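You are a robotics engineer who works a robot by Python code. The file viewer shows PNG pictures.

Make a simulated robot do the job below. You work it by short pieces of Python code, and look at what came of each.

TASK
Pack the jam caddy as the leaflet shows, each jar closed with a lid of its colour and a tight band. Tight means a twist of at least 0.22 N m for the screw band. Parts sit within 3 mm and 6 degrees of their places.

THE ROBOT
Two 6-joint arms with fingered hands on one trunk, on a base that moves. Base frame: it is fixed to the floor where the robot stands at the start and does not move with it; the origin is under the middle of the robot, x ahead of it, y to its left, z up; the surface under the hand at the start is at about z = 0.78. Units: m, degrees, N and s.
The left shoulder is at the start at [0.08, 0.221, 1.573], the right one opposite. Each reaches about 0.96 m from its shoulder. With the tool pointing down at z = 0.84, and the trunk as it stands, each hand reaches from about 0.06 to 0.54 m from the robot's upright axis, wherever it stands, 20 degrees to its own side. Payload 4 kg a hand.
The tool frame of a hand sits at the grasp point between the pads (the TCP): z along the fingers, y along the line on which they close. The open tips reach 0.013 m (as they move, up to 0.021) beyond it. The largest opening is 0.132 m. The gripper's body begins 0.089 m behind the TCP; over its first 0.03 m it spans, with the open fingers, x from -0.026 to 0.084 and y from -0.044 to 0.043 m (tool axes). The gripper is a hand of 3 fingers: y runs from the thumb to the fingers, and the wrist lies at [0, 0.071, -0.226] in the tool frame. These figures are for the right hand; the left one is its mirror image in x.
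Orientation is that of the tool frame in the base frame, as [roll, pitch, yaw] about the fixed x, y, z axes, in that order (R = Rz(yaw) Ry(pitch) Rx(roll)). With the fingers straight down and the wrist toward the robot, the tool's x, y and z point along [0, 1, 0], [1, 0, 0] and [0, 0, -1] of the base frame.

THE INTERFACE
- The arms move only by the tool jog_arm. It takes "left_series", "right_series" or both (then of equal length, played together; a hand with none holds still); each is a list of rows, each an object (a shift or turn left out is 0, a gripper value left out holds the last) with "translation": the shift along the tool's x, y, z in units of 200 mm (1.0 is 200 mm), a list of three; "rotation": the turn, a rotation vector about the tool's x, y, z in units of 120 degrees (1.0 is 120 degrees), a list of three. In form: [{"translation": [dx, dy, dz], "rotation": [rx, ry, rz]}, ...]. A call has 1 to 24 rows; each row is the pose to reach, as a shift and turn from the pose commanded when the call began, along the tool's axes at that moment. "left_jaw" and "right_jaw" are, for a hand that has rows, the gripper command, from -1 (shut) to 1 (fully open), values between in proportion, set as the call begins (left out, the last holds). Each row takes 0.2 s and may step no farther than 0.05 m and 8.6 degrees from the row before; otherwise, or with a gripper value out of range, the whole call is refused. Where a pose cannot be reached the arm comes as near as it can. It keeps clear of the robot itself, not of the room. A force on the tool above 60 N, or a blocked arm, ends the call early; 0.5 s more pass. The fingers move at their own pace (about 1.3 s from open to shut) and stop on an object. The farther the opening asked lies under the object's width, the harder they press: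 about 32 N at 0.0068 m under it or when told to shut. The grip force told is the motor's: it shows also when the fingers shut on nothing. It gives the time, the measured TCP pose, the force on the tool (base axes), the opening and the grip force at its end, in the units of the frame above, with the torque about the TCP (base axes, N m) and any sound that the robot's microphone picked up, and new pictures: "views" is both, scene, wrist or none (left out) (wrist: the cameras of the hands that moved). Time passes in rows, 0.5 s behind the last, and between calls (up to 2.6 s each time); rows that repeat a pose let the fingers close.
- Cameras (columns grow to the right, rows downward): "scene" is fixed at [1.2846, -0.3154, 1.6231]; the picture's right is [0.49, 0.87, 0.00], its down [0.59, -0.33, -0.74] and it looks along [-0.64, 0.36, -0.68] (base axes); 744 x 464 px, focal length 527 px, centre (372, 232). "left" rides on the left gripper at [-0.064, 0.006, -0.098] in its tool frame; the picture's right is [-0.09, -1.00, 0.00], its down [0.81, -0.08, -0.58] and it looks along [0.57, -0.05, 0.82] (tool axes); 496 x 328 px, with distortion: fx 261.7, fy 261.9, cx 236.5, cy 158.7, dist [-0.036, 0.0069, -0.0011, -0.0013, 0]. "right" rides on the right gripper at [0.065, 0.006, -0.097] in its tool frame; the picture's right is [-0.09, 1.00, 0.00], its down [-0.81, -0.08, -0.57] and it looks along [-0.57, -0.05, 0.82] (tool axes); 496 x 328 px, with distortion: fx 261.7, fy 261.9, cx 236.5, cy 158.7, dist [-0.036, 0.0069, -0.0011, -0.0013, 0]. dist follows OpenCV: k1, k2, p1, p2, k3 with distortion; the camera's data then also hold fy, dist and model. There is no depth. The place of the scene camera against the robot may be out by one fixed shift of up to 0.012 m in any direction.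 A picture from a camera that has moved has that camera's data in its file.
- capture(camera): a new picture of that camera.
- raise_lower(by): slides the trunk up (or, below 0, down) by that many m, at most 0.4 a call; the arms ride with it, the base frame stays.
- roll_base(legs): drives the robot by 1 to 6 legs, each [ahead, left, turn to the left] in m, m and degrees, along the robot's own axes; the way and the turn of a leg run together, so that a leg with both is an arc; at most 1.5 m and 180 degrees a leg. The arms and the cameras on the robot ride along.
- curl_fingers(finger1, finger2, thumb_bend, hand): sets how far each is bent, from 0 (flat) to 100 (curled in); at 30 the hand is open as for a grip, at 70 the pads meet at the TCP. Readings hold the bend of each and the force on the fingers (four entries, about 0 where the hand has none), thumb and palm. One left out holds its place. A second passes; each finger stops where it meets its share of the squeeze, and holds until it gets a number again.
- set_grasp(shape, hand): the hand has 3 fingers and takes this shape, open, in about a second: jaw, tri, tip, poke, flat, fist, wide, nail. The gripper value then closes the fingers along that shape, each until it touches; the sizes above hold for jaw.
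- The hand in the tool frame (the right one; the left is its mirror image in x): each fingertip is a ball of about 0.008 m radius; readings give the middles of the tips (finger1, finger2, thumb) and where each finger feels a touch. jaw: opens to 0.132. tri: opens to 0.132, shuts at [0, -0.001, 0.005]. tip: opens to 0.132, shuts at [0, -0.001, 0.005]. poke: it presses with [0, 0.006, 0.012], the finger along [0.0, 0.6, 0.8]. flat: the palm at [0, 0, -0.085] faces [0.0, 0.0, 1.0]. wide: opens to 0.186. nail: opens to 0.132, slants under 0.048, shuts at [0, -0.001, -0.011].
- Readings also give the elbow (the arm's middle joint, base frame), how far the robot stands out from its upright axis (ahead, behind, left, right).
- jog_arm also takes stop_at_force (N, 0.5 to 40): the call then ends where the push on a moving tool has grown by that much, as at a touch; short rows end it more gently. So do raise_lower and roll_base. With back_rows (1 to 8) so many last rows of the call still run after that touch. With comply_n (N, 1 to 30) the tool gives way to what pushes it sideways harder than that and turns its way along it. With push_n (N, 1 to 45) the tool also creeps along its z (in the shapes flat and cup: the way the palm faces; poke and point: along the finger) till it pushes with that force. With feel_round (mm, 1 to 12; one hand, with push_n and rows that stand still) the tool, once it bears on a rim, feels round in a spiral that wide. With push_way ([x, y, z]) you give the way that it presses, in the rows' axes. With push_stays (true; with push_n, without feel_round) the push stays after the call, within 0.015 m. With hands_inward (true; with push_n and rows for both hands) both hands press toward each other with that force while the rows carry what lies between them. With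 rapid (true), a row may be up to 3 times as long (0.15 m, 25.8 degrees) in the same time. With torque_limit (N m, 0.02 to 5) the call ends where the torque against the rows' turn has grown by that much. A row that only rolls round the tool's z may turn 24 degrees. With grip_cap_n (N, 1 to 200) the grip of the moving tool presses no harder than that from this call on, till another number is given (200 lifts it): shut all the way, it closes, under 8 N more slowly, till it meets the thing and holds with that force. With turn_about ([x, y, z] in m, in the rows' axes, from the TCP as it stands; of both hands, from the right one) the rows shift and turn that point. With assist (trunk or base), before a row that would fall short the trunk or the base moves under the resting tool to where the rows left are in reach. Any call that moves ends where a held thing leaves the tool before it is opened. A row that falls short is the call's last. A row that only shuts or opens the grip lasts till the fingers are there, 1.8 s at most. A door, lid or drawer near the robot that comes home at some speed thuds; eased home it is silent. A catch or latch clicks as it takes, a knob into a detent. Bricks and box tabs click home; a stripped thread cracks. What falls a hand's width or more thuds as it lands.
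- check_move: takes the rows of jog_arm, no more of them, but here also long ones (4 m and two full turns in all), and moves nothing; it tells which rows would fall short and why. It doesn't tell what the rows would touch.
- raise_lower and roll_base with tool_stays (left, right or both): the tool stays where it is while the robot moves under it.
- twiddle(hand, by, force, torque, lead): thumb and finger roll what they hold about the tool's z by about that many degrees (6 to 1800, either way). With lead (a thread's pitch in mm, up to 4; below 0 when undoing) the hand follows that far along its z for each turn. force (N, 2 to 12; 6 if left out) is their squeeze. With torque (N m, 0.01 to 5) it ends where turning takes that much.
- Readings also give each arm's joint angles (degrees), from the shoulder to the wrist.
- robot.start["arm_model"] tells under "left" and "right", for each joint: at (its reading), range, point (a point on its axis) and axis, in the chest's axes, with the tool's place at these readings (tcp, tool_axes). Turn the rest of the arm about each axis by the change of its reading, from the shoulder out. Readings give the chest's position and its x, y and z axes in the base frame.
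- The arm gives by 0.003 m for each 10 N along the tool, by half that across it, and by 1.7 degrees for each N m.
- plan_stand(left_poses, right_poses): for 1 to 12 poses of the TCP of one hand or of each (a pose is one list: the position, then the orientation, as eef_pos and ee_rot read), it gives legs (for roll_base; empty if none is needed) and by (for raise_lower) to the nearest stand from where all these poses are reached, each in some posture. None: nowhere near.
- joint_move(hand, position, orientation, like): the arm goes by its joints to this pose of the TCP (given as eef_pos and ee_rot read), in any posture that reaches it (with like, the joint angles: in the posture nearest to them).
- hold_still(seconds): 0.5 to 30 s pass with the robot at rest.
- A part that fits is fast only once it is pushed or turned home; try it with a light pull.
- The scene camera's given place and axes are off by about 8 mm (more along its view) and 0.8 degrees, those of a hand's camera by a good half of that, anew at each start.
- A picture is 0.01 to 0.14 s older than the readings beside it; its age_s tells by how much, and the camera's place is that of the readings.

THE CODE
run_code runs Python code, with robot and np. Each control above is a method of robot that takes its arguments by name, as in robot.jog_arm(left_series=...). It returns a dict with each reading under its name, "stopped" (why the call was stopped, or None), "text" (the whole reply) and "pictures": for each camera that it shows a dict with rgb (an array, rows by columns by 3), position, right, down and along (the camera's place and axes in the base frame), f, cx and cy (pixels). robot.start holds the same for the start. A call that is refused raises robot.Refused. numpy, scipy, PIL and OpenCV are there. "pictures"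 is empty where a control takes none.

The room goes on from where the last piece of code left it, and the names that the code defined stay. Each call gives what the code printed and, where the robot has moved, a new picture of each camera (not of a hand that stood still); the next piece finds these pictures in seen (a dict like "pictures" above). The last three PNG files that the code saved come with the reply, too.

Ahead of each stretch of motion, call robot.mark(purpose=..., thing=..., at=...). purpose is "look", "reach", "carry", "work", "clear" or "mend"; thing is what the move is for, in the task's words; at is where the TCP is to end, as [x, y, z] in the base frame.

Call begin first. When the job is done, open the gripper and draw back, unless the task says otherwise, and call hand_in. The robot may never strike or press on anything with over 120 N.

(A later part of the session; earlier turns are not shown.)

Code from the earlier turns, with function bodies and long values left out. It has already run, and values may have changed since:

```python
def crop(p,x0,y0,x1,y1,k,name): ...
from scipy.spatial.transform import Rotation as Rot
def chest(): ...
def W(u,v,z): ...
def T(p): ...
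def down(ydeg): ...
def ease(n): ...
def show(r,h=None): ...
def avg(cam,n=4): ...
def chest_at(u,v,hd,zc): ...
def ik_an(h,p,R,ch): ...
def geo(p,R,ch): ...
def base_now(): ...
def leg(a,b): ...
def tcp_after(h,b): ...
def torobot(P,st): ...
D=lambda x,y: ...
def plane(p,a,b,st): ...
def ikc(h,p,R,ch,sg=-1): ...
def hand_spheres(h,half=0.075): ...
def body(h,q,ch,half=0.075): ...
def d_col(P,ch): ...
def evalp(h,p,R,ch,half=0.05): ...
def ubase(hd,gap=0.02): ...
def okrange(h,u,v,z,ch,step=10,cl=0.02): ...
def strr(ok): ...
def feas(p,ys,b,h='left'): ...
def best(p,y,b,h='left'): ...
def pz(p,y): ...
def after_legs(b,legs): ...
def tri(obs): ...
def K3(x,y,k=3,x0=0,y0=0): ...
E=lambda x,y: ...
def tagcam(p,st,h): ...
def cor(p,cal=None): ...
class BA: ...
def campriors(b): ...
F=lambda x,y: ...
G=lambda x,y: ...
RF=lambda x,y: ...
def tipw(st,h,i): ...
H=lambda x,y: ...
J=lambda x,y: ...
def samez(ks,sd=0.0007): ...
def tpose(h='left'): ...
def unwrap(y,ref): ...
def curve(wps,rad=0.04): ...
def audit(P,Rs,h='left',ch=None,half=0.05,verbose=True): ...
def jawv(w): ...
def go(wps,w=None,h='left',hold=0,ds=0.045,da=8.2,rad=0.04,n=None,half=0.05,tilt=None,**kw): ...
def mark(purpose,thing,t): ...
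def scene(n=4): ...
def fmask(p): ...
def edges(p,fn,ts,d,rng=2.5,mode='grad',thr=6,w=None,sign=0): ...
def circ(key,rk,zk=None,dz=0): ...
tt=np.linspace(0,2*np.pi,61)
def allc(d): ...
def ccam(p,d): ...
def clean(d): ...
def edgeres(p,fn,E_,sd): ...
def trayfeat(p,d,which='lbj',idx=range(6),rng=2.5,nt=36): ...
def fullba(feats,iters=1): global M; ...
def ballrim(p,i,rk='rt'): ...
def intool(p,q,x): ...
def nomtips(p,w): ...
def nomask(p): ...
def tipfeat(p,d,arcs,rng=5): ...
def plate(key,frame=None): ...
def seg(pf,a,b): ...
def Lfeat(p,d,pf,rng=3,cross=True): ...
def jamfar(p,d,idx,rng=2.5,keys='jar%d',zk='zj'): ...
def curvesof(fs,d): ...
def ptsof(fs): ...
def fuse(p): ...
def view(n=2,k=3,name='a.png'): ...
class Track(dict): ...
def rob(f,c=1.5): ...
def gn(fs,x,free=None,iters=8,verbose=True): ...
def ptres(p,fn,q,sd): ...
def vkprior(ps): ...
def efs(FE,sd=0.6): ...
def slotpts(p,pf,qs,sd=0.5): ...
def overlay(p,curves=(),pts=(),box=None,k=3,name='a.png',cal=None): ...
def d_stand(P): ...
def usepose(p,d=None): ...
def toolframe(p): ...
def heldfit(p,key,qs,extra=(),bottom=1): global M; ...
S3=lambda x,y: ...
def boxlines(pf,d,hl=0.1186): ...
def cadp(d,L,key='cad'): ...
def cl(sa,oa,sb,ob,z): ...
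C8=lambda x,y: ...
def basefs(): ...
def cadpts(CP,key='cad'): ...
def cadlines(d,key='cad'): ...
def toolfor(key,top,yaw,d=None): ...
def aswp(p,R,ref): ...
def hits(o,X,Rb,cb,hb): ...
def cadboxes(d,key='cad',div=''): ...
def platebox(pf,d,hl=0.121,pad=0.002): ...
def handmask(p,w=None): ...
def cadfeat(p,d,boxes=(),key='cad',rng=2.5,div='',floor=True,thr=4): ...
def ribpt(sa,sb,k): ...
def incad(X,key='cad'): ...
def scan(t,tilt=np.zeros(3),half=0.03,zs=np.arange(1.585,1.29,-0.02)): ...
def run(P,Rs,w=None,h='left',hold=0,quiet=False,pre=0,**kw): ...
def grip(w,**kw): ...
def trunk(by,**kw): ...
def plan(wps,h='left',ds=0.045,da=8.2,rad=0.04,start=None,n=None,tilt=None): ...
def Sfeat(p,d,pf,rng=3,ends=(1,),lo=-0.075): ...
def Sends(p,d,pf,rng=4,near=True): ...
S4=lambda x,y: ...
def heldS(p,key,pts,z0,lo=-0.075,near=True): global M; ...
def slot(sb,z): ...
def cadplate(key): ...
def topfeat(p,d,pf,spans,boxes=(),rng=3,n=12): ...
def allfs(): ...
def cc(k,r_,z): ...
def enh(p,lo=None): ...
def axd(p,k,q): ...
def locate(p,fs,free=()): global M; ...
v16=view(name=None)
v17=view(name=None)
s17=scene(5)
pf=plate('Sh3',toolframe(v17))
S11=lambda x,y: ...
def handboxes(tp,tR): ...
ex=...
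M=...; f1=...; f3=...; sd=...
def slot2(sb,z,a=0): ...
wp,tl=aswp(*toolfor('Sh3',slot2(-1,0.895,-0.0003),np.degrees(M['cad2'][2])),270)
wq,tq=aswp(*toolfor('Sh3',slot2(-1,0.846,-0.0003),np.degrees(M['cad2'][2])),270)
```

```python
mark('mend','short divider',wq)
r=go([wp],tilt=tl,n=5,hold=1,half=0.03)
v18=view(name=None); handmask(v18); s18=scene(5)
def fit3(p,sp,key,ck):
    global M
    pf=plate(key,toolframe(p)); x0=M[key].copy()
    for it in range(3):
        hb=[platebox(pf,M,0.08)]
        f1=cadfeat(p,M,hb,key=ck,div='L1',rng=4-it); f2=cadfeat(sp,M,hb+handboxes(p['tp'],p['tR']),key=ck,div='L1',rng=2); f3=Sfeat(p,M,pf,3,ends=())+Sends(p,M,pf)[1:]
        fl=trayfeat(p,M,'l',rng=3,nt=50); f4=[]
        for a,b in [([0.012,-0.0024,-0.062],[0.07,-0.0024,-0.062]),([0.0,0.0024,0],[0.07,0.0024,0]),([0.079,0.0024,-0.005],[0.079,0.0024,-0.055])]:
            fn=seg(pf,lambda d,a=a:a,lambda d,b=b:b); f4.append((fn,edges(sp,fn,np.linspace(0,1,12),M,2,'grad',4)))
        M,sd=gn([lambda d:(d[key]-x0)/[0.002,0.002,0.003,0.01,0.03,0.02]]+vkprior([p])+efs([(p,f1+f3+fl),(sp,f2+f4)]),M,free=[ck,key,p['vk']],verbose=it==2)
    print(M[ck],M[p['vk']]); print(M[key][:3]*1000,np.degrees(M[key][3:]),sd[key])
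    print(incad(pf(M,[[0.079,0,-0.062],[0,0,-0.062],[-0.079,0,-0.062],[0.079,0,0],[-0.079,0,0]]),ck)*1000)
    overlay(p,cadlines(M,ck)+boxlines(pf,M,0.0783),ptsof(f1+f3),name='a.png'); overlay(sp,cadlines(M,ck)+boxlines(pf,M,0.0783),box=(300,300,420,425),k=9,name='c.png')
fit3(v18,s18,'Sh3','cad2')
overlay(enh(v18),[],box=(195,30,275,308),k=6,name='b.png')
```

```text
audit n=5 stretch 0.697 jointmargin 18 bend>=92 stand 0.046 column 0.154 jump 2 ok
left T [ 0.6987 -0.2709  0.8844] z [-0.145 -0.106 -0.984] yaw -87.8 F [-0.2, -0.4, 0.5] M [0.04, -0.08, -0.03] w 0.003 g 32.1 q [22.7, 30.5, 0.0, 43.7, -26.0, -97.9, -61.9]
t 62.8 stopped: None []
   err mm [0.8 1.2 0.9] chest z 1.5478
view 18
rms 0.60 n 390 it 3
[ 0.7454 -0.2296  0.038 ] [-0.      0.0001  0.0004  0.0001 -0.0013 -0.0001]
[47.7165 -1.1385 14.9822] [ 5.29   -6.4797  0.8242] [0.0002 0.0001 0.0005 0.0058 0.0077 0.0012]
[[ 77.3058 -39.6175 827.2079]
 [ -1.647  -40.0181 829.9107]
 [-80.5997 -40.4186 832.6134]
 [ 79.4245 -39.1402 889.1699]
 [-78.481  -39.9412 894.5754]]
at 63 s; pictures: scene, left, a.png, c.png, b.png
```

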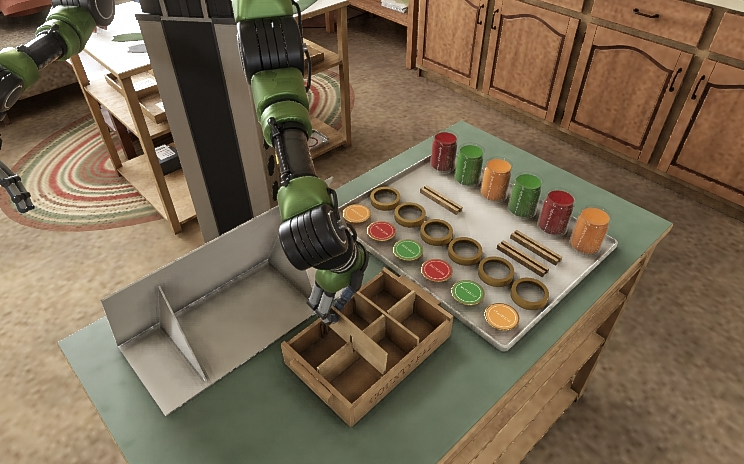

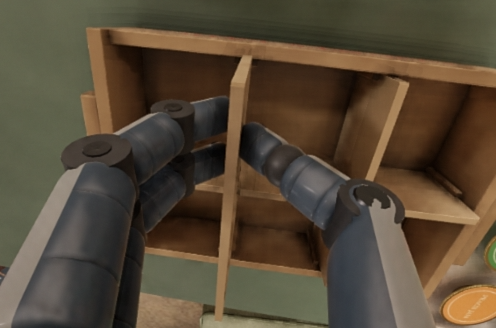

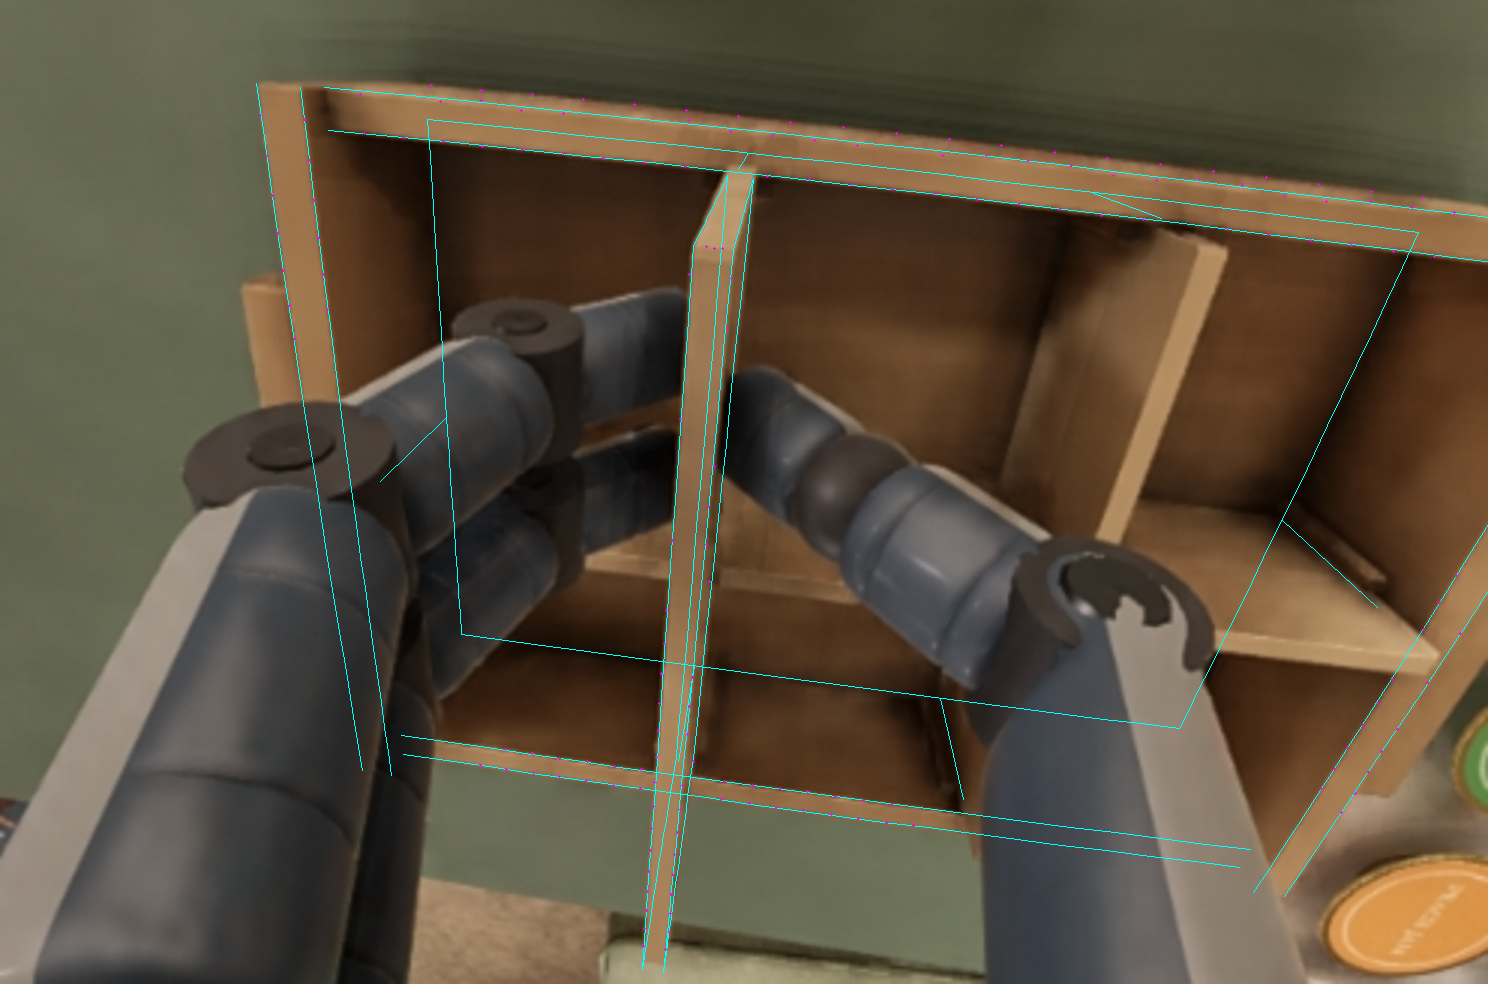

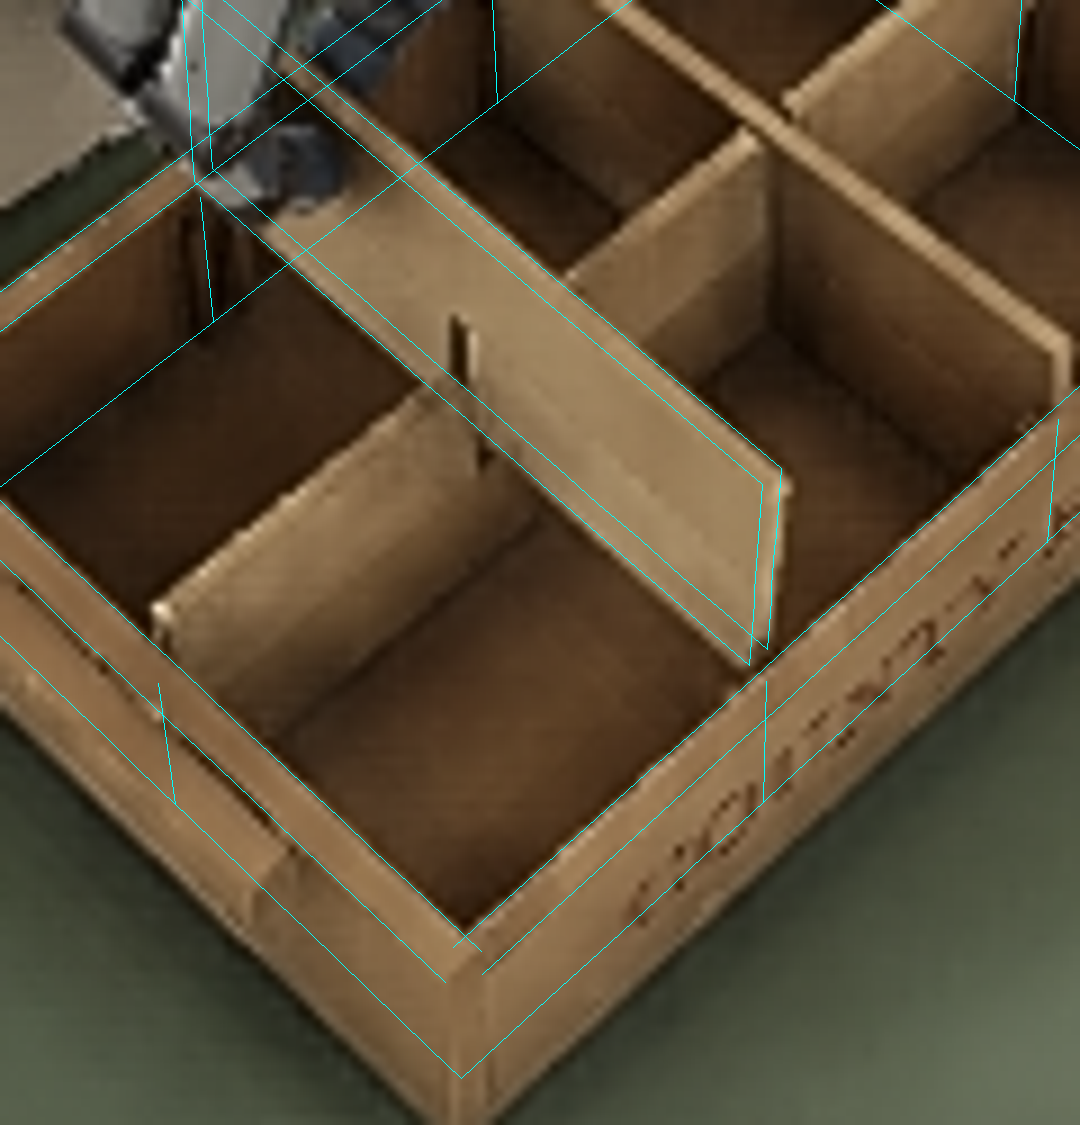

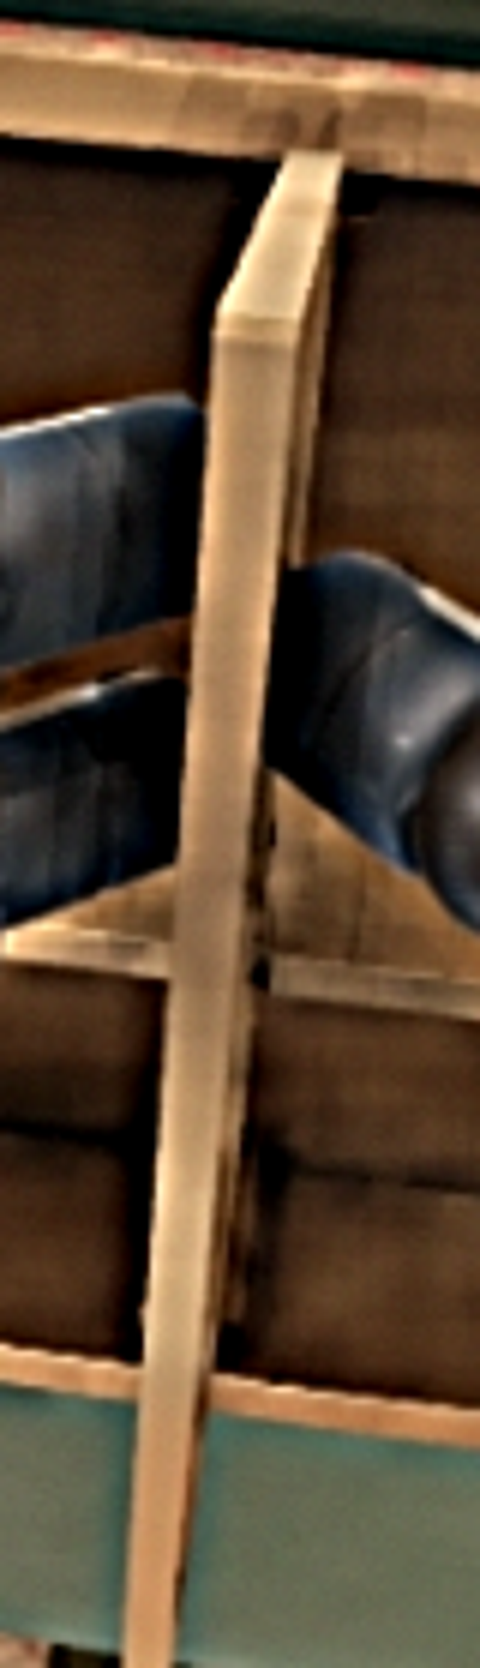

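```python
pf=plate('Sh3',toolframe(v18)); S6=lambda x,y:np.array(K3(x,y,6,195,30))
ex=[ptres(v18,lambda d:pf(d,[-0.0783,0,0]),S6(256,340),0.4),ptres(v18,lambda d:pf(d,[-d['hb'][0],0,-0.062]),S6(316,151),0.4),ptres(v18,lambda d:pf(d,[0.0783,0,0]),np.array([219.0,320.3]),0.7)]
crop(v18,200,295,240,328,20,'b.png')
f3=Sfeat(v18,M,pf,3,ends=())
fn=seg(pf,lambda d:[0.02,0.0024,-0.062],lambda d:[0.07,0.0024,-0.062]); f3.append((fn,edges(v18,fn,np.linspace(0,1,10),M,2.0,'grad',3)))
M,sd=gn(ex+efs([(v18,f3)]),M,free=['Sh3']); print(M['Sh3'][:3]*1000,np.degrees(M['Sh3'][3:]),sd['Sh3'])
print(incad(pf(M,[[0.0792,0,-0.062],[0,0,-0.062],[-0.0792,0,-0.062],[0.079,0,0],[-0.079,0,0]]),'cad2')*1000)
overlay(v18,cadlines(M,'cad2')+boxlines(pf,M,0.0783),ptsof(f3),box=(195,30,275,328),k=6,name='a.png'); overlay(s18,cadlines(M,'cad2')+boxlines(pf,M,0.0783),box=(300,300,420,425),k=9,name='c.png')
```

```text
rms 0.59 n 52 it 7
[48.2738 -1.1272 15.553 ] [ 5.4171 -4.5283  0.8249] [0.0002 0.0001 0.0005 0.0024 0.0032 0.0009]
[[ 75.8984 -39.568  825.1   ]
 [ -3.1171 -39.818  830.4969]
 [-82.1326 -40.0679 835.8939]
 [ 79.9227 -39.232  886.9686]
 [-77.7093 -39.7306 897.7353]]
at 63 s; pictures: b.png, a.png, c.png
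```

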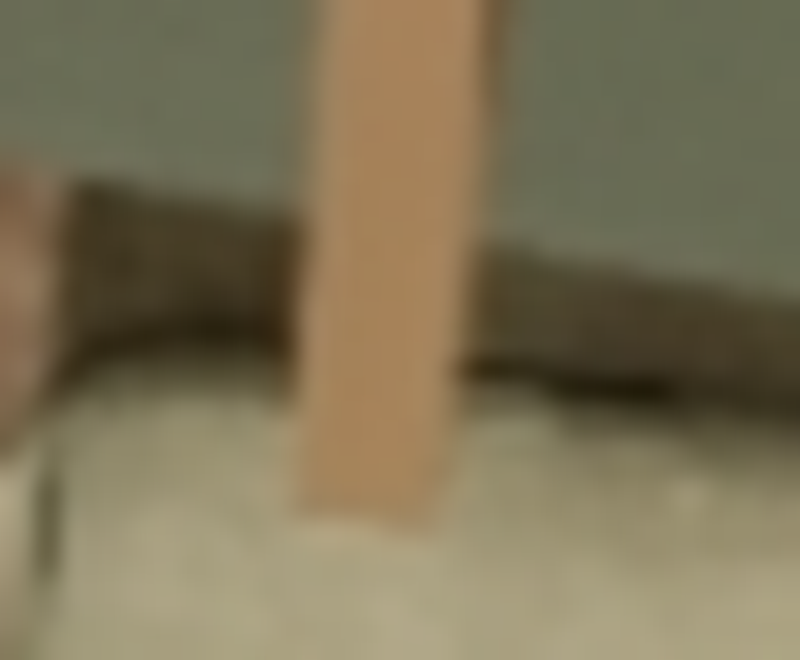

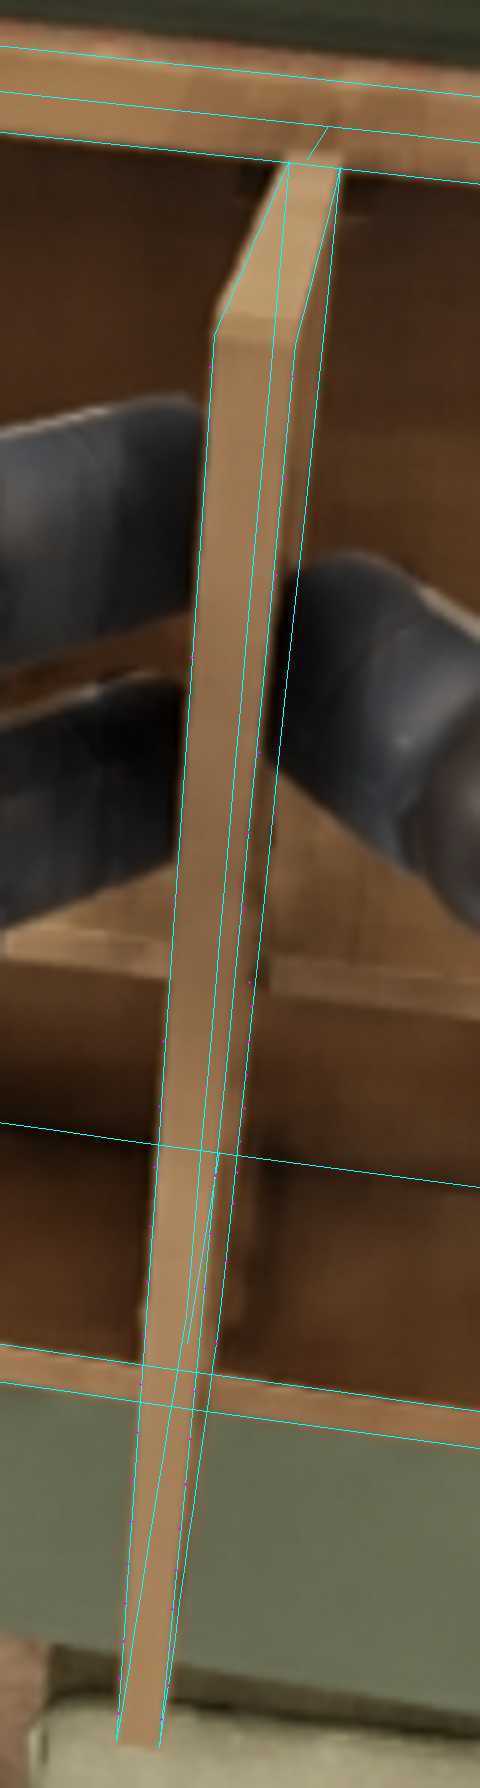

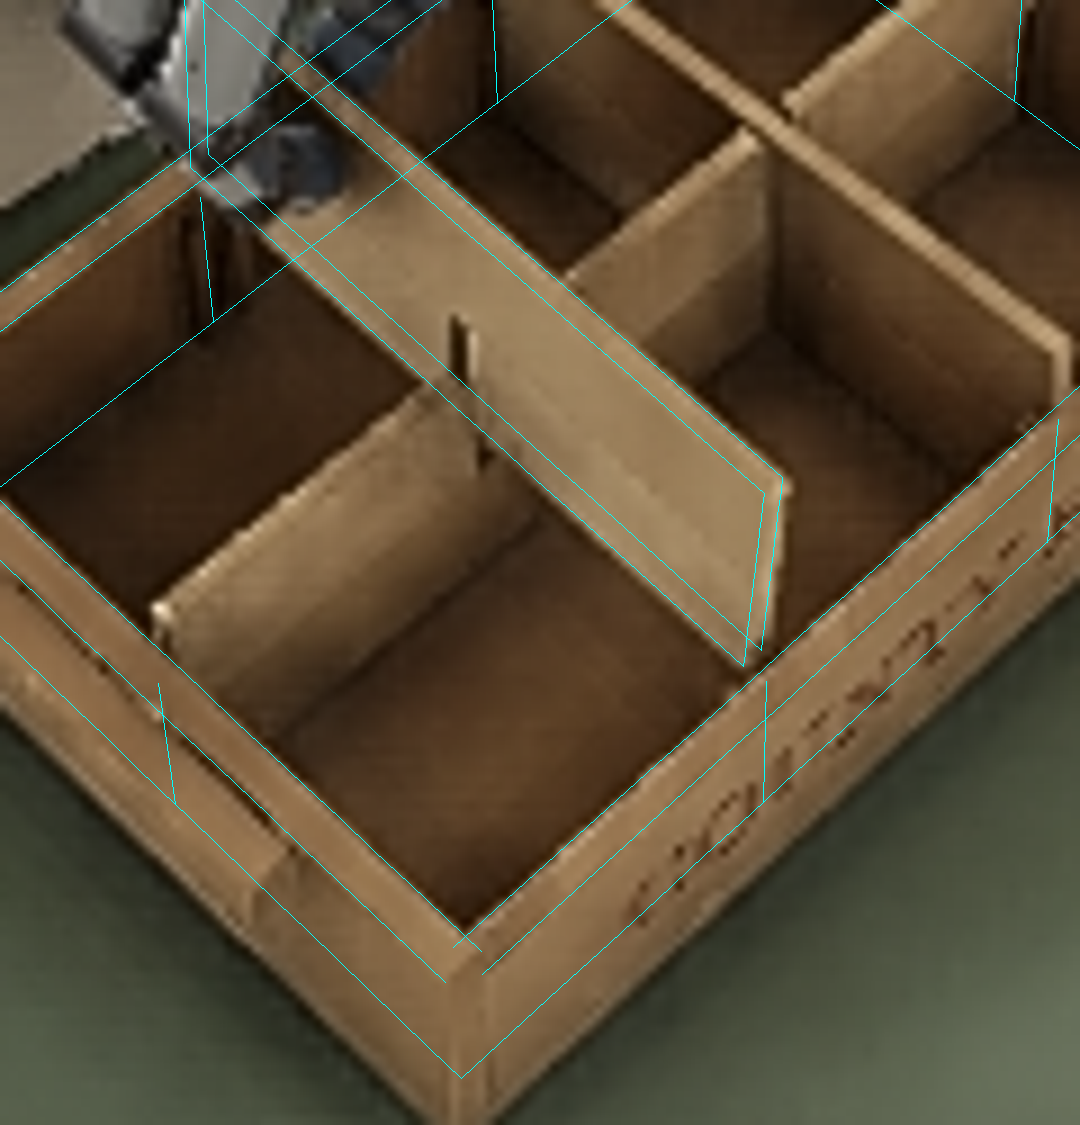

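```python
usepose(v18)
M['Sh3'][4]=np.radians(-4.0); M['Sh3'][2]-=0.0004
wp,tl=aswp(*toolfor('Sh3',slot2(-1,0.894,0.0),np.degrees(M['cad2'][2])),270); print(wp,np.degrees(tl))
r=go([wp],tilt=tl,n=3,hold=1,half=0.03)
v19=view(name=None); handmask(v19); s19=scene(5)
fit3(v19,s19,'Sh3','cad2')
overlay(enh(v19),[],box=(195,30,275,328),k=6,name='b.png')
```

```text
[np.float64(0.6978150879591635), np.float64(-0.2722031714733063), np.float64(0.8821741180532237), np.float64(271.541044117054)] [-5.4392 -3.9698  0.1886]
audit n=3 stretch 0.695 jointmargin 18 bend>=97 stand 0.067 column 0.157 jump 3 ok
left T [ 0.6976 -0.2746  0.8819] z [-0.071 -0.094 -0.993] yaw -88.2 F [-0.1, 0.2, 0.2] M [-0.02, 0.0, 0.01] w 0.003 g 32.1 q [21.3, 27.4, 0.0, 48.7, -27.7, -97.4, -59.4]
t 63.9 stopped: None []
   err mm [-0.3 -2.4 -0.3] chest z 1.5478
view 19
rms 0.66 n 398 it 2
[ 0.7454 -0.2296  0.0377] [ 0.0003  0.0006 -0.      0.0003 -0.0013 -0.0004]
[49.3623 -1.0141 13.6258] [ 5.3062 -2.9698  0.8023] [0.0002 0.0001 0.0005 0.0057 0.0074 0.0017]
[[ 78.7246 -41.9176 827.6987]
 [ -0.2571 -42.1085 829.3905]
 [-79.2387 -42.2995 831.0823]
 [ 80.0524 -41.9552 889.6844]
 [-77.9109 -42.3371 893.0681]]
at 64 s; pictures: scene, left, a.png, c.png, b.png
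```

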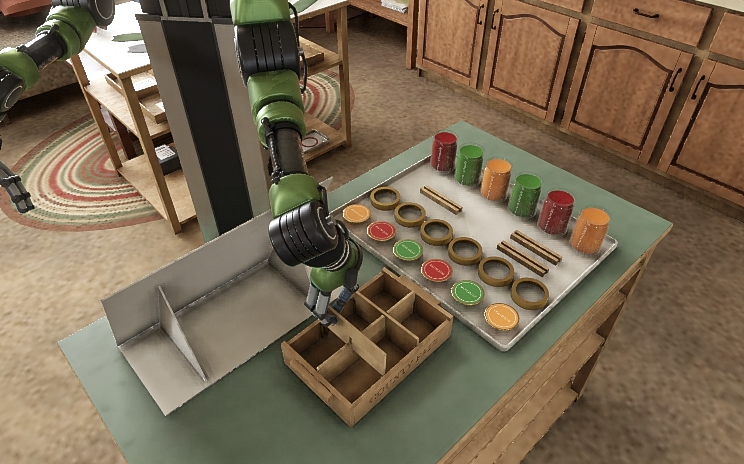

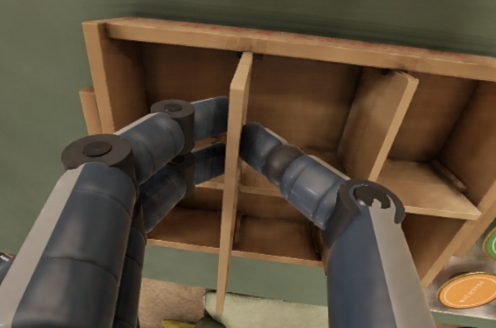

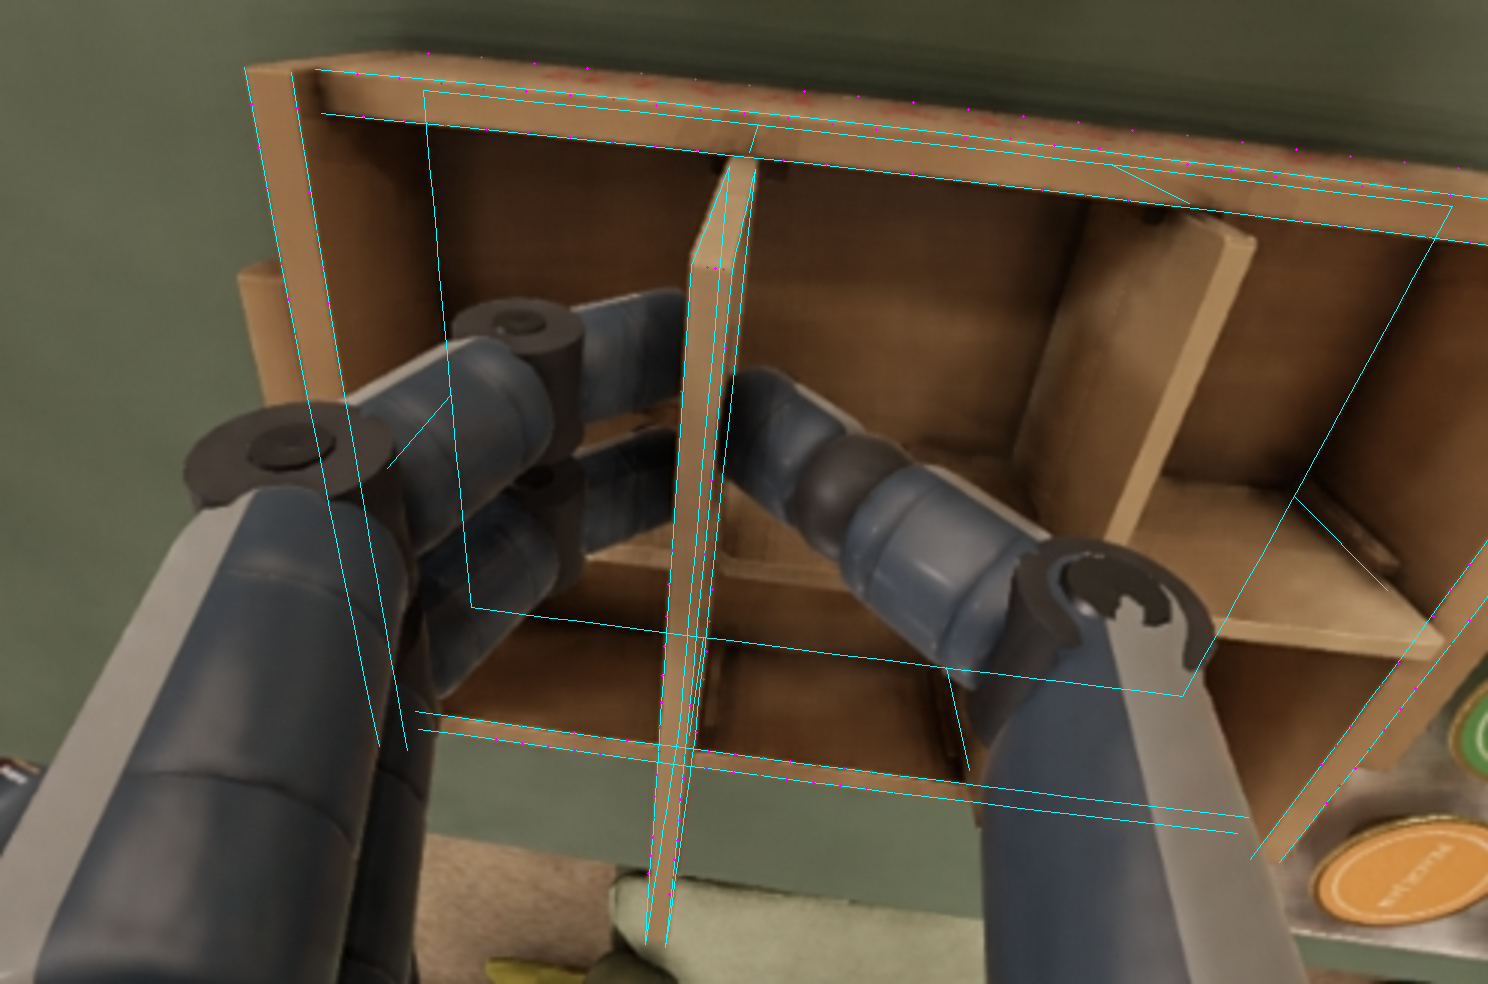

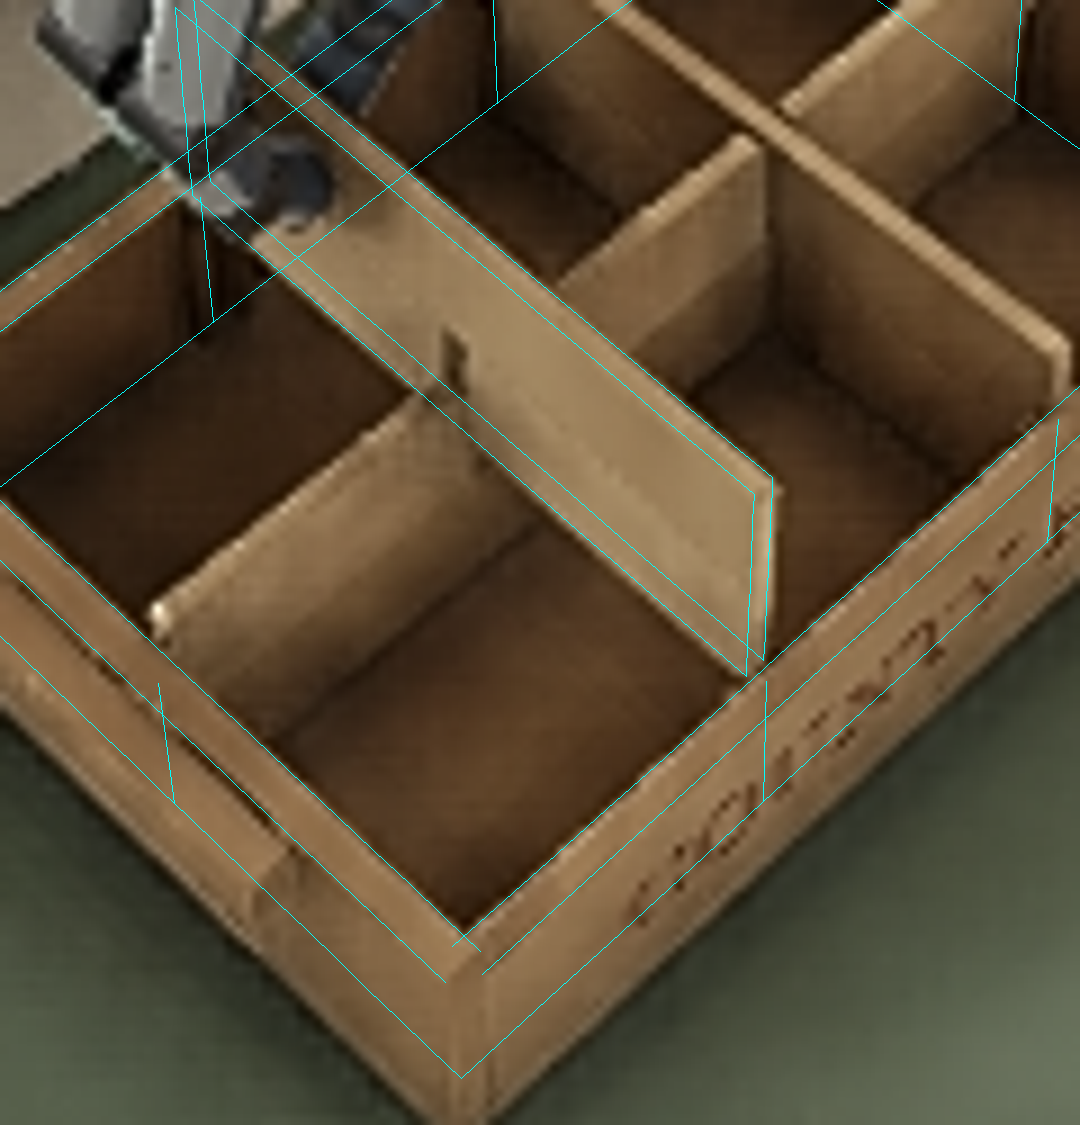

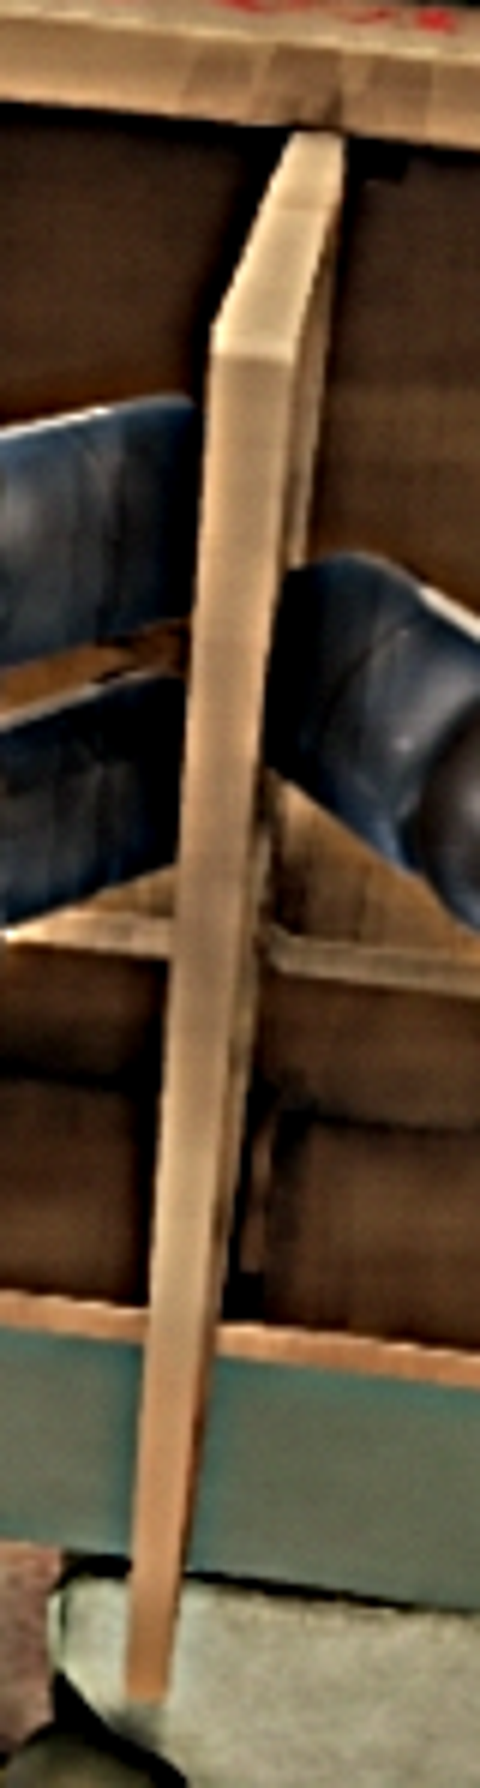

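```python
r=trunk(-0.046,stop_at_force=2.5)
v20=view(name=None); handmask(v20); s20=scene(3); pf=plate('Sh3',toolframe(v20))
print(incad(pf(M,[[0.079,0,-0.062],[-0.079,0,-0.062],[0,0,0]]),'cad2')*1000)
overlay(v20,cadlines(M,'cad2')+boxlines(pf,M,0.0783),name='a.png'); overlay(s20,[],box=(300,300,420,425),k=9,name='c.png')
```

```text
left T [ 0.6995 -0.2733  0.8366] z [-0.069 -0.096 -0.993] yaw -88.2 F [-1.0, -0.3, 0.9] M [0.0, -0.09, -0.02] w 0.0029 g 32.3 q [21.3, 27.3, 0.0, 49.0, -27.8, -97.6, -59.5]
t 67.6 stopped: the force on the tool changed by as much as was asked; the commanded pose is now the measured one []
   chest z 1.5018
view 20
[[ 79.9322 -41.7772 783.0248]
 [-78.0338 -42.2359 786.2673]
 [  2.2215 -41.9692 846.633 ]]
at 68 s; pictures: scene, right, left, a.png, c.png
```

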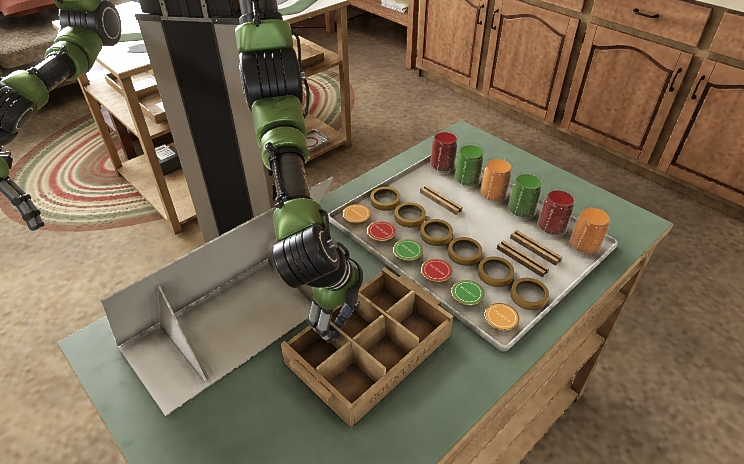

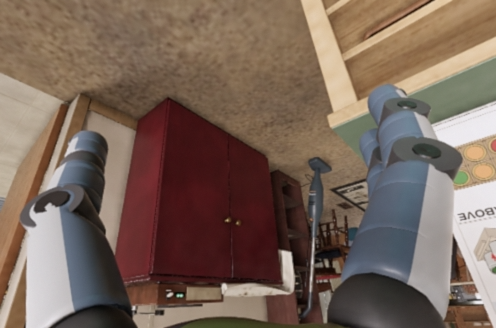

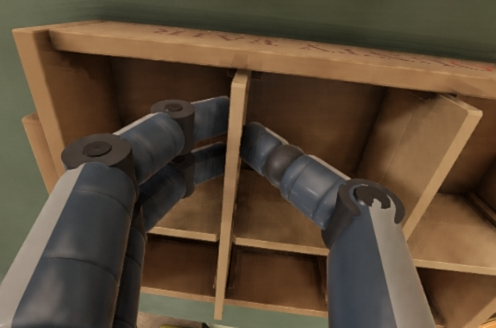

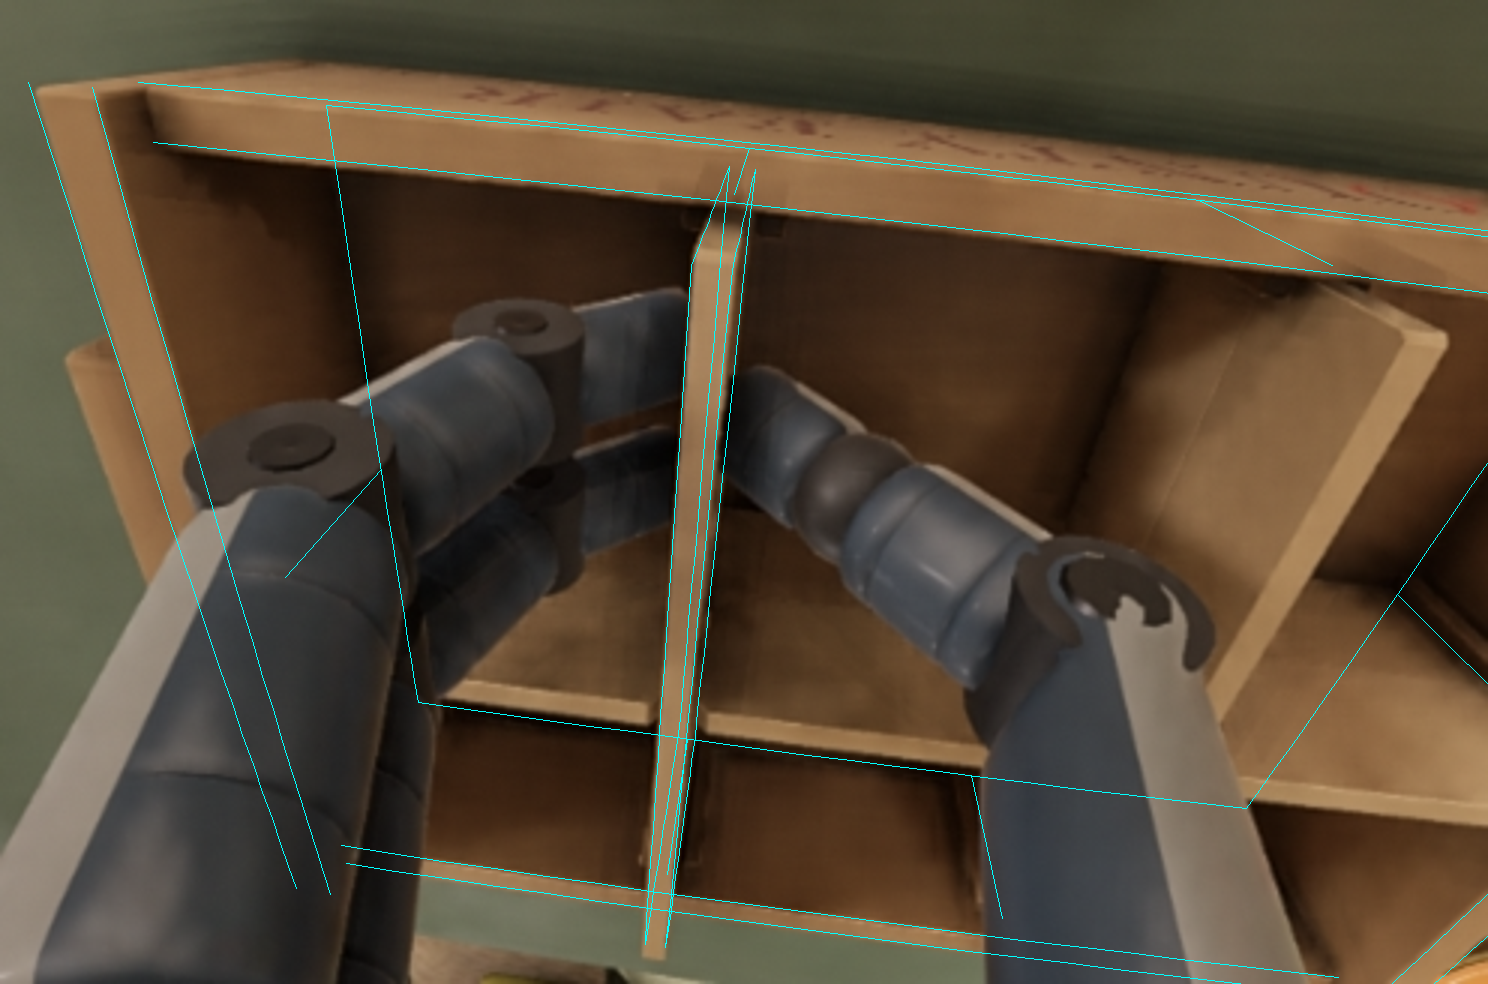

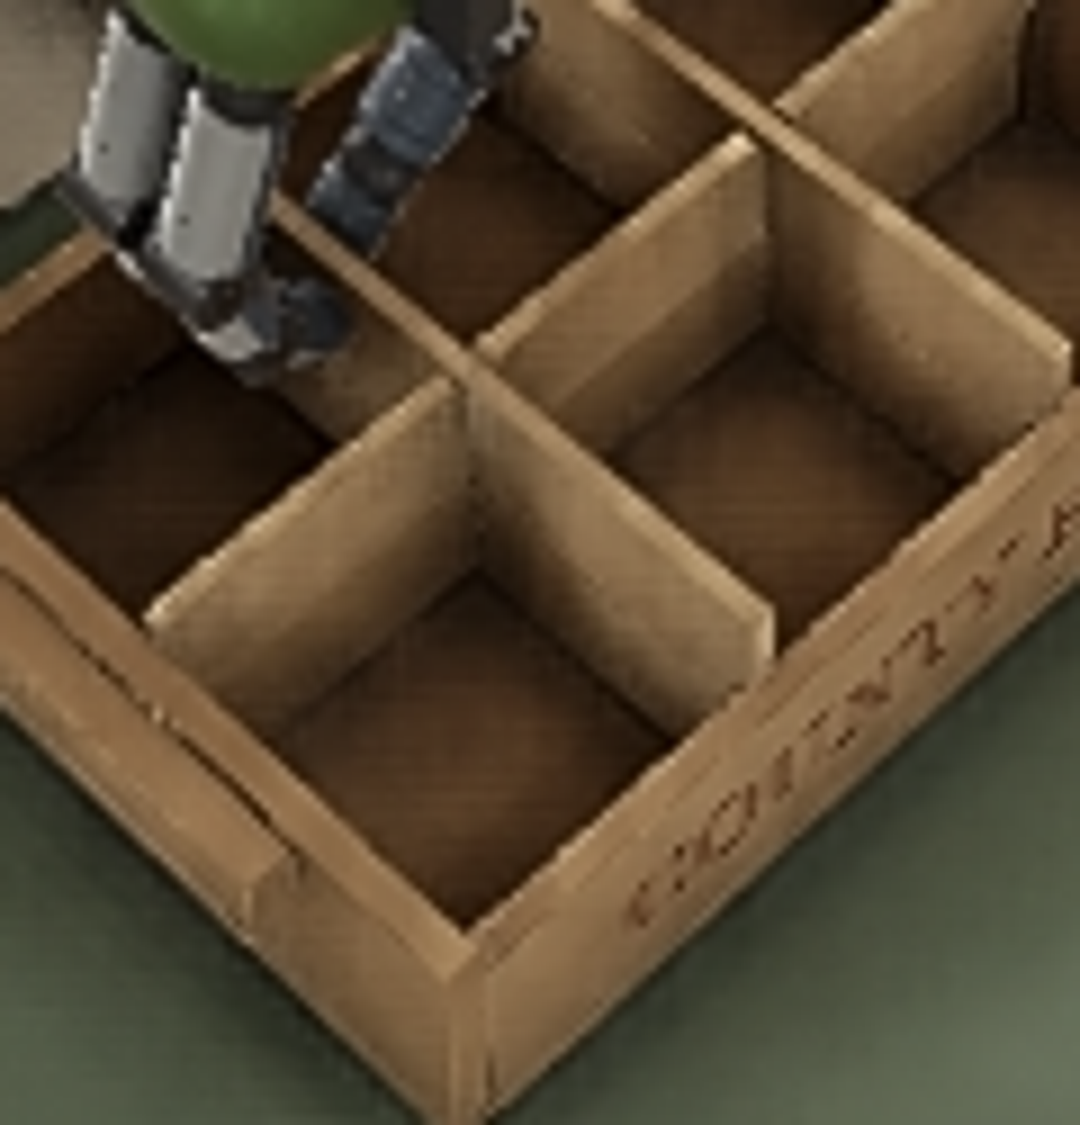

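```python
M['cad1']=M['cad'].copy(); CAD='cad2'
def cell(i,j,z=0.0): return T(cadp(M,[(-1 if i==0 else 1)*0.0414,(1-j)*0.0828,z],CAD)[0])
def cyaw(): return np.degrees(M[CAD][2])
zs_=np.arange(1.585,1.25,-0.02)
print(' '*18+''.join('%4d'%(z*100) for z in zs_))
for k,ys in [(0,(270,290,305)),(1,(250,270)),(2,(240,260)),(3,(235,250)),(4,(230,240)),(5,(228,238))]:
    for y in ys: print('jar%d %3d          '%(k,y),scan([*M['jar%d'%k],0.877,y],half=0.052,zs=zs_))
for i in (0,1):
    for j in range(3):
        for z in (0.877,0.95): print('cell %d %d %.3f    '%(i,j,z),scan([*cell(i,j)[:2],z,227],half=0.052,zs=zs_))
```

```text
158 156 154 152 150 148 146 144 142 140 138 136 134 132 130 128 126
jar0 270             .   .   .   .   .   .   .   .   .   .   .   .   .   .   .   .   . 
jar0 290            99  99  99  99  99  99  99  99  99  99  99  99  99  99  99  99  99 
jar0 305            99  99  99  99  99  99  99  99  99  99  99  99  99  99  99  99  99 
jar1 250            99  99  99  99  99  99  99  99  99  99  99  99  99  99  99  99  99 
jar1 270            99  99  99  99  99  99  99  99  99  99  99  99  99  99  99  99  99 
jar2 240            99  99  99  99  99  99  99  99  99  99  99  99  99  99  99  99  99 
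jar2 260            99  99  99  99  99  99  99  99  99  99  99  99  99  99  99  99  99 
jar3 235            99  99  99  99  99  99  99  99  99  99  99  99  99  99  99  99  99 
jar3 250             .  99  99  99  99  99  99  99  99  99  99  99  99  99  99  99  99 
jar4 230             .   .   .   .  99  99  99  99  99  99  99  99  99  99  99  99  99 
jar4 240             .   .   .   .   .  99  99  99  99  99  99  99  99  99  99  99  99 
jar5 228             .   .   .   .   .   .   .   .   .   .   .  99  99  99  99  99  99 
jar5 238             .   .   .   .   .   .   .   .   .   .   .  99  99  99  99  99  99 
cell 0 0 0.877      37  32  27  23  17  11   6   0  -5 -10 -16 -22 -27 -32 -35 -35 -34 
cell 0 0 0.950      69  68  68  68  68  63  57  52  45  38  29  21  12   3  -4   .   . 
cell 0 1 0.877      42  37  32  25  19  13   7   1  -3  -8 -14 -18 -23 -26 -29 -35 -32 
cell 0 1 0.950      62  62  62  62  62  62  60  52  44  36  27  19  11   3   .   .   . 
cell 0 2 0.877      47  45  40  32  26  19  13   8   2  -2  -8 -15 -21 -28 -33 -32 -35 
cell 0 2 0.950      65  65  65  65  65  65  63  54  46  38  30  22  13   5   .   .   . 
cell 1 0 0.877      81  71  59  47  37  27  17   6  -3 -14 -23 -31 -33 -37 -39 -42 -39 
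cell 1 0 0.950      99  99  91  79  67  55  43  31  19   8  -2 -13 -24 -35 -40 -44 -47 
cell 1 1 0.877       .  86  72  59  48  35  23  12   1  -9 -19 -29 -32 -40 -39 -46 -49 
cell 1 1 0.950      99  99  97  84  71  59  47  35  23  11   0  -9 -19 -29 -40 -45 -50 
cell 1 2 0.877       .   .   .  87  70  53  37  23   9  -2 -14 -25 -34 -42 -40 -46 -47 
cell 1 2 0.950      99  99  99  99  85  71  57  43  30  18   6  -5 -16 -27 -37 -46 -47
at 68 s; pictures: none, as the robot has not moved
```

```python
ZG=0.877
def tgt(k,yaw,z,dy=0.0009):
    c=M[k][:2]-dy*np.array([np.cos(np.radians(yaw)),np.sin(np.radians(yaw))]); return [c[0],c[1],z,yaw]
usepose(v20); t=tpose(); g=tgt('jar3',245,ZG)
mark('reach','green jar',g)
r=go([[t[0],t[1],0.92,t[3]],[0.72,0.05,0.94,250],[g[0],g[1],0.945,245],g],w=0.086,pre=1,hold=1,rad=0.04,half=0.052)
p=view(name=None); handmask(p)
fs=jamfar(p,M,range(6),rng=5); locate(p,fs)
overlay(p,[circ('jar%d'%i,'rj','zj')(M,tt) for i in range(6)],ptsof(fs),name='a.png')
s21=scene(3); overlay(s21,cadlines(M,CAD),box=(275,260,460,430),k=6,name='c.png')
```

```text
audit n=18 stretch 0.683 jointmargin 5 bend>=50 stand 0.036 column 0.137 jump 10 ok
left T [0.7064 0.3042 0.8768] z [ 0.  0. -1.] yaw -114.9 F [0.0, -0.3, 0.7] M [0.03, 0.02, -0.02] w 0.0852 g 0.1 q [86.0, 23.9, 0.0, 60.5, -24.0, -50.6, -141.0]
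t 73.5 stopped: None []
   err mm [-1.4  1.1 -0.2] chest z 1.5038
view 21
rms 1.06 n 56 it 3
vk21 [-0.3 -0.5  0.   0.1 -0.4  0.1] tool [  0.7063   0.3043   0.8767 245.081 ]
at 73 s; pictures: scene, left, a.png, c.png
```

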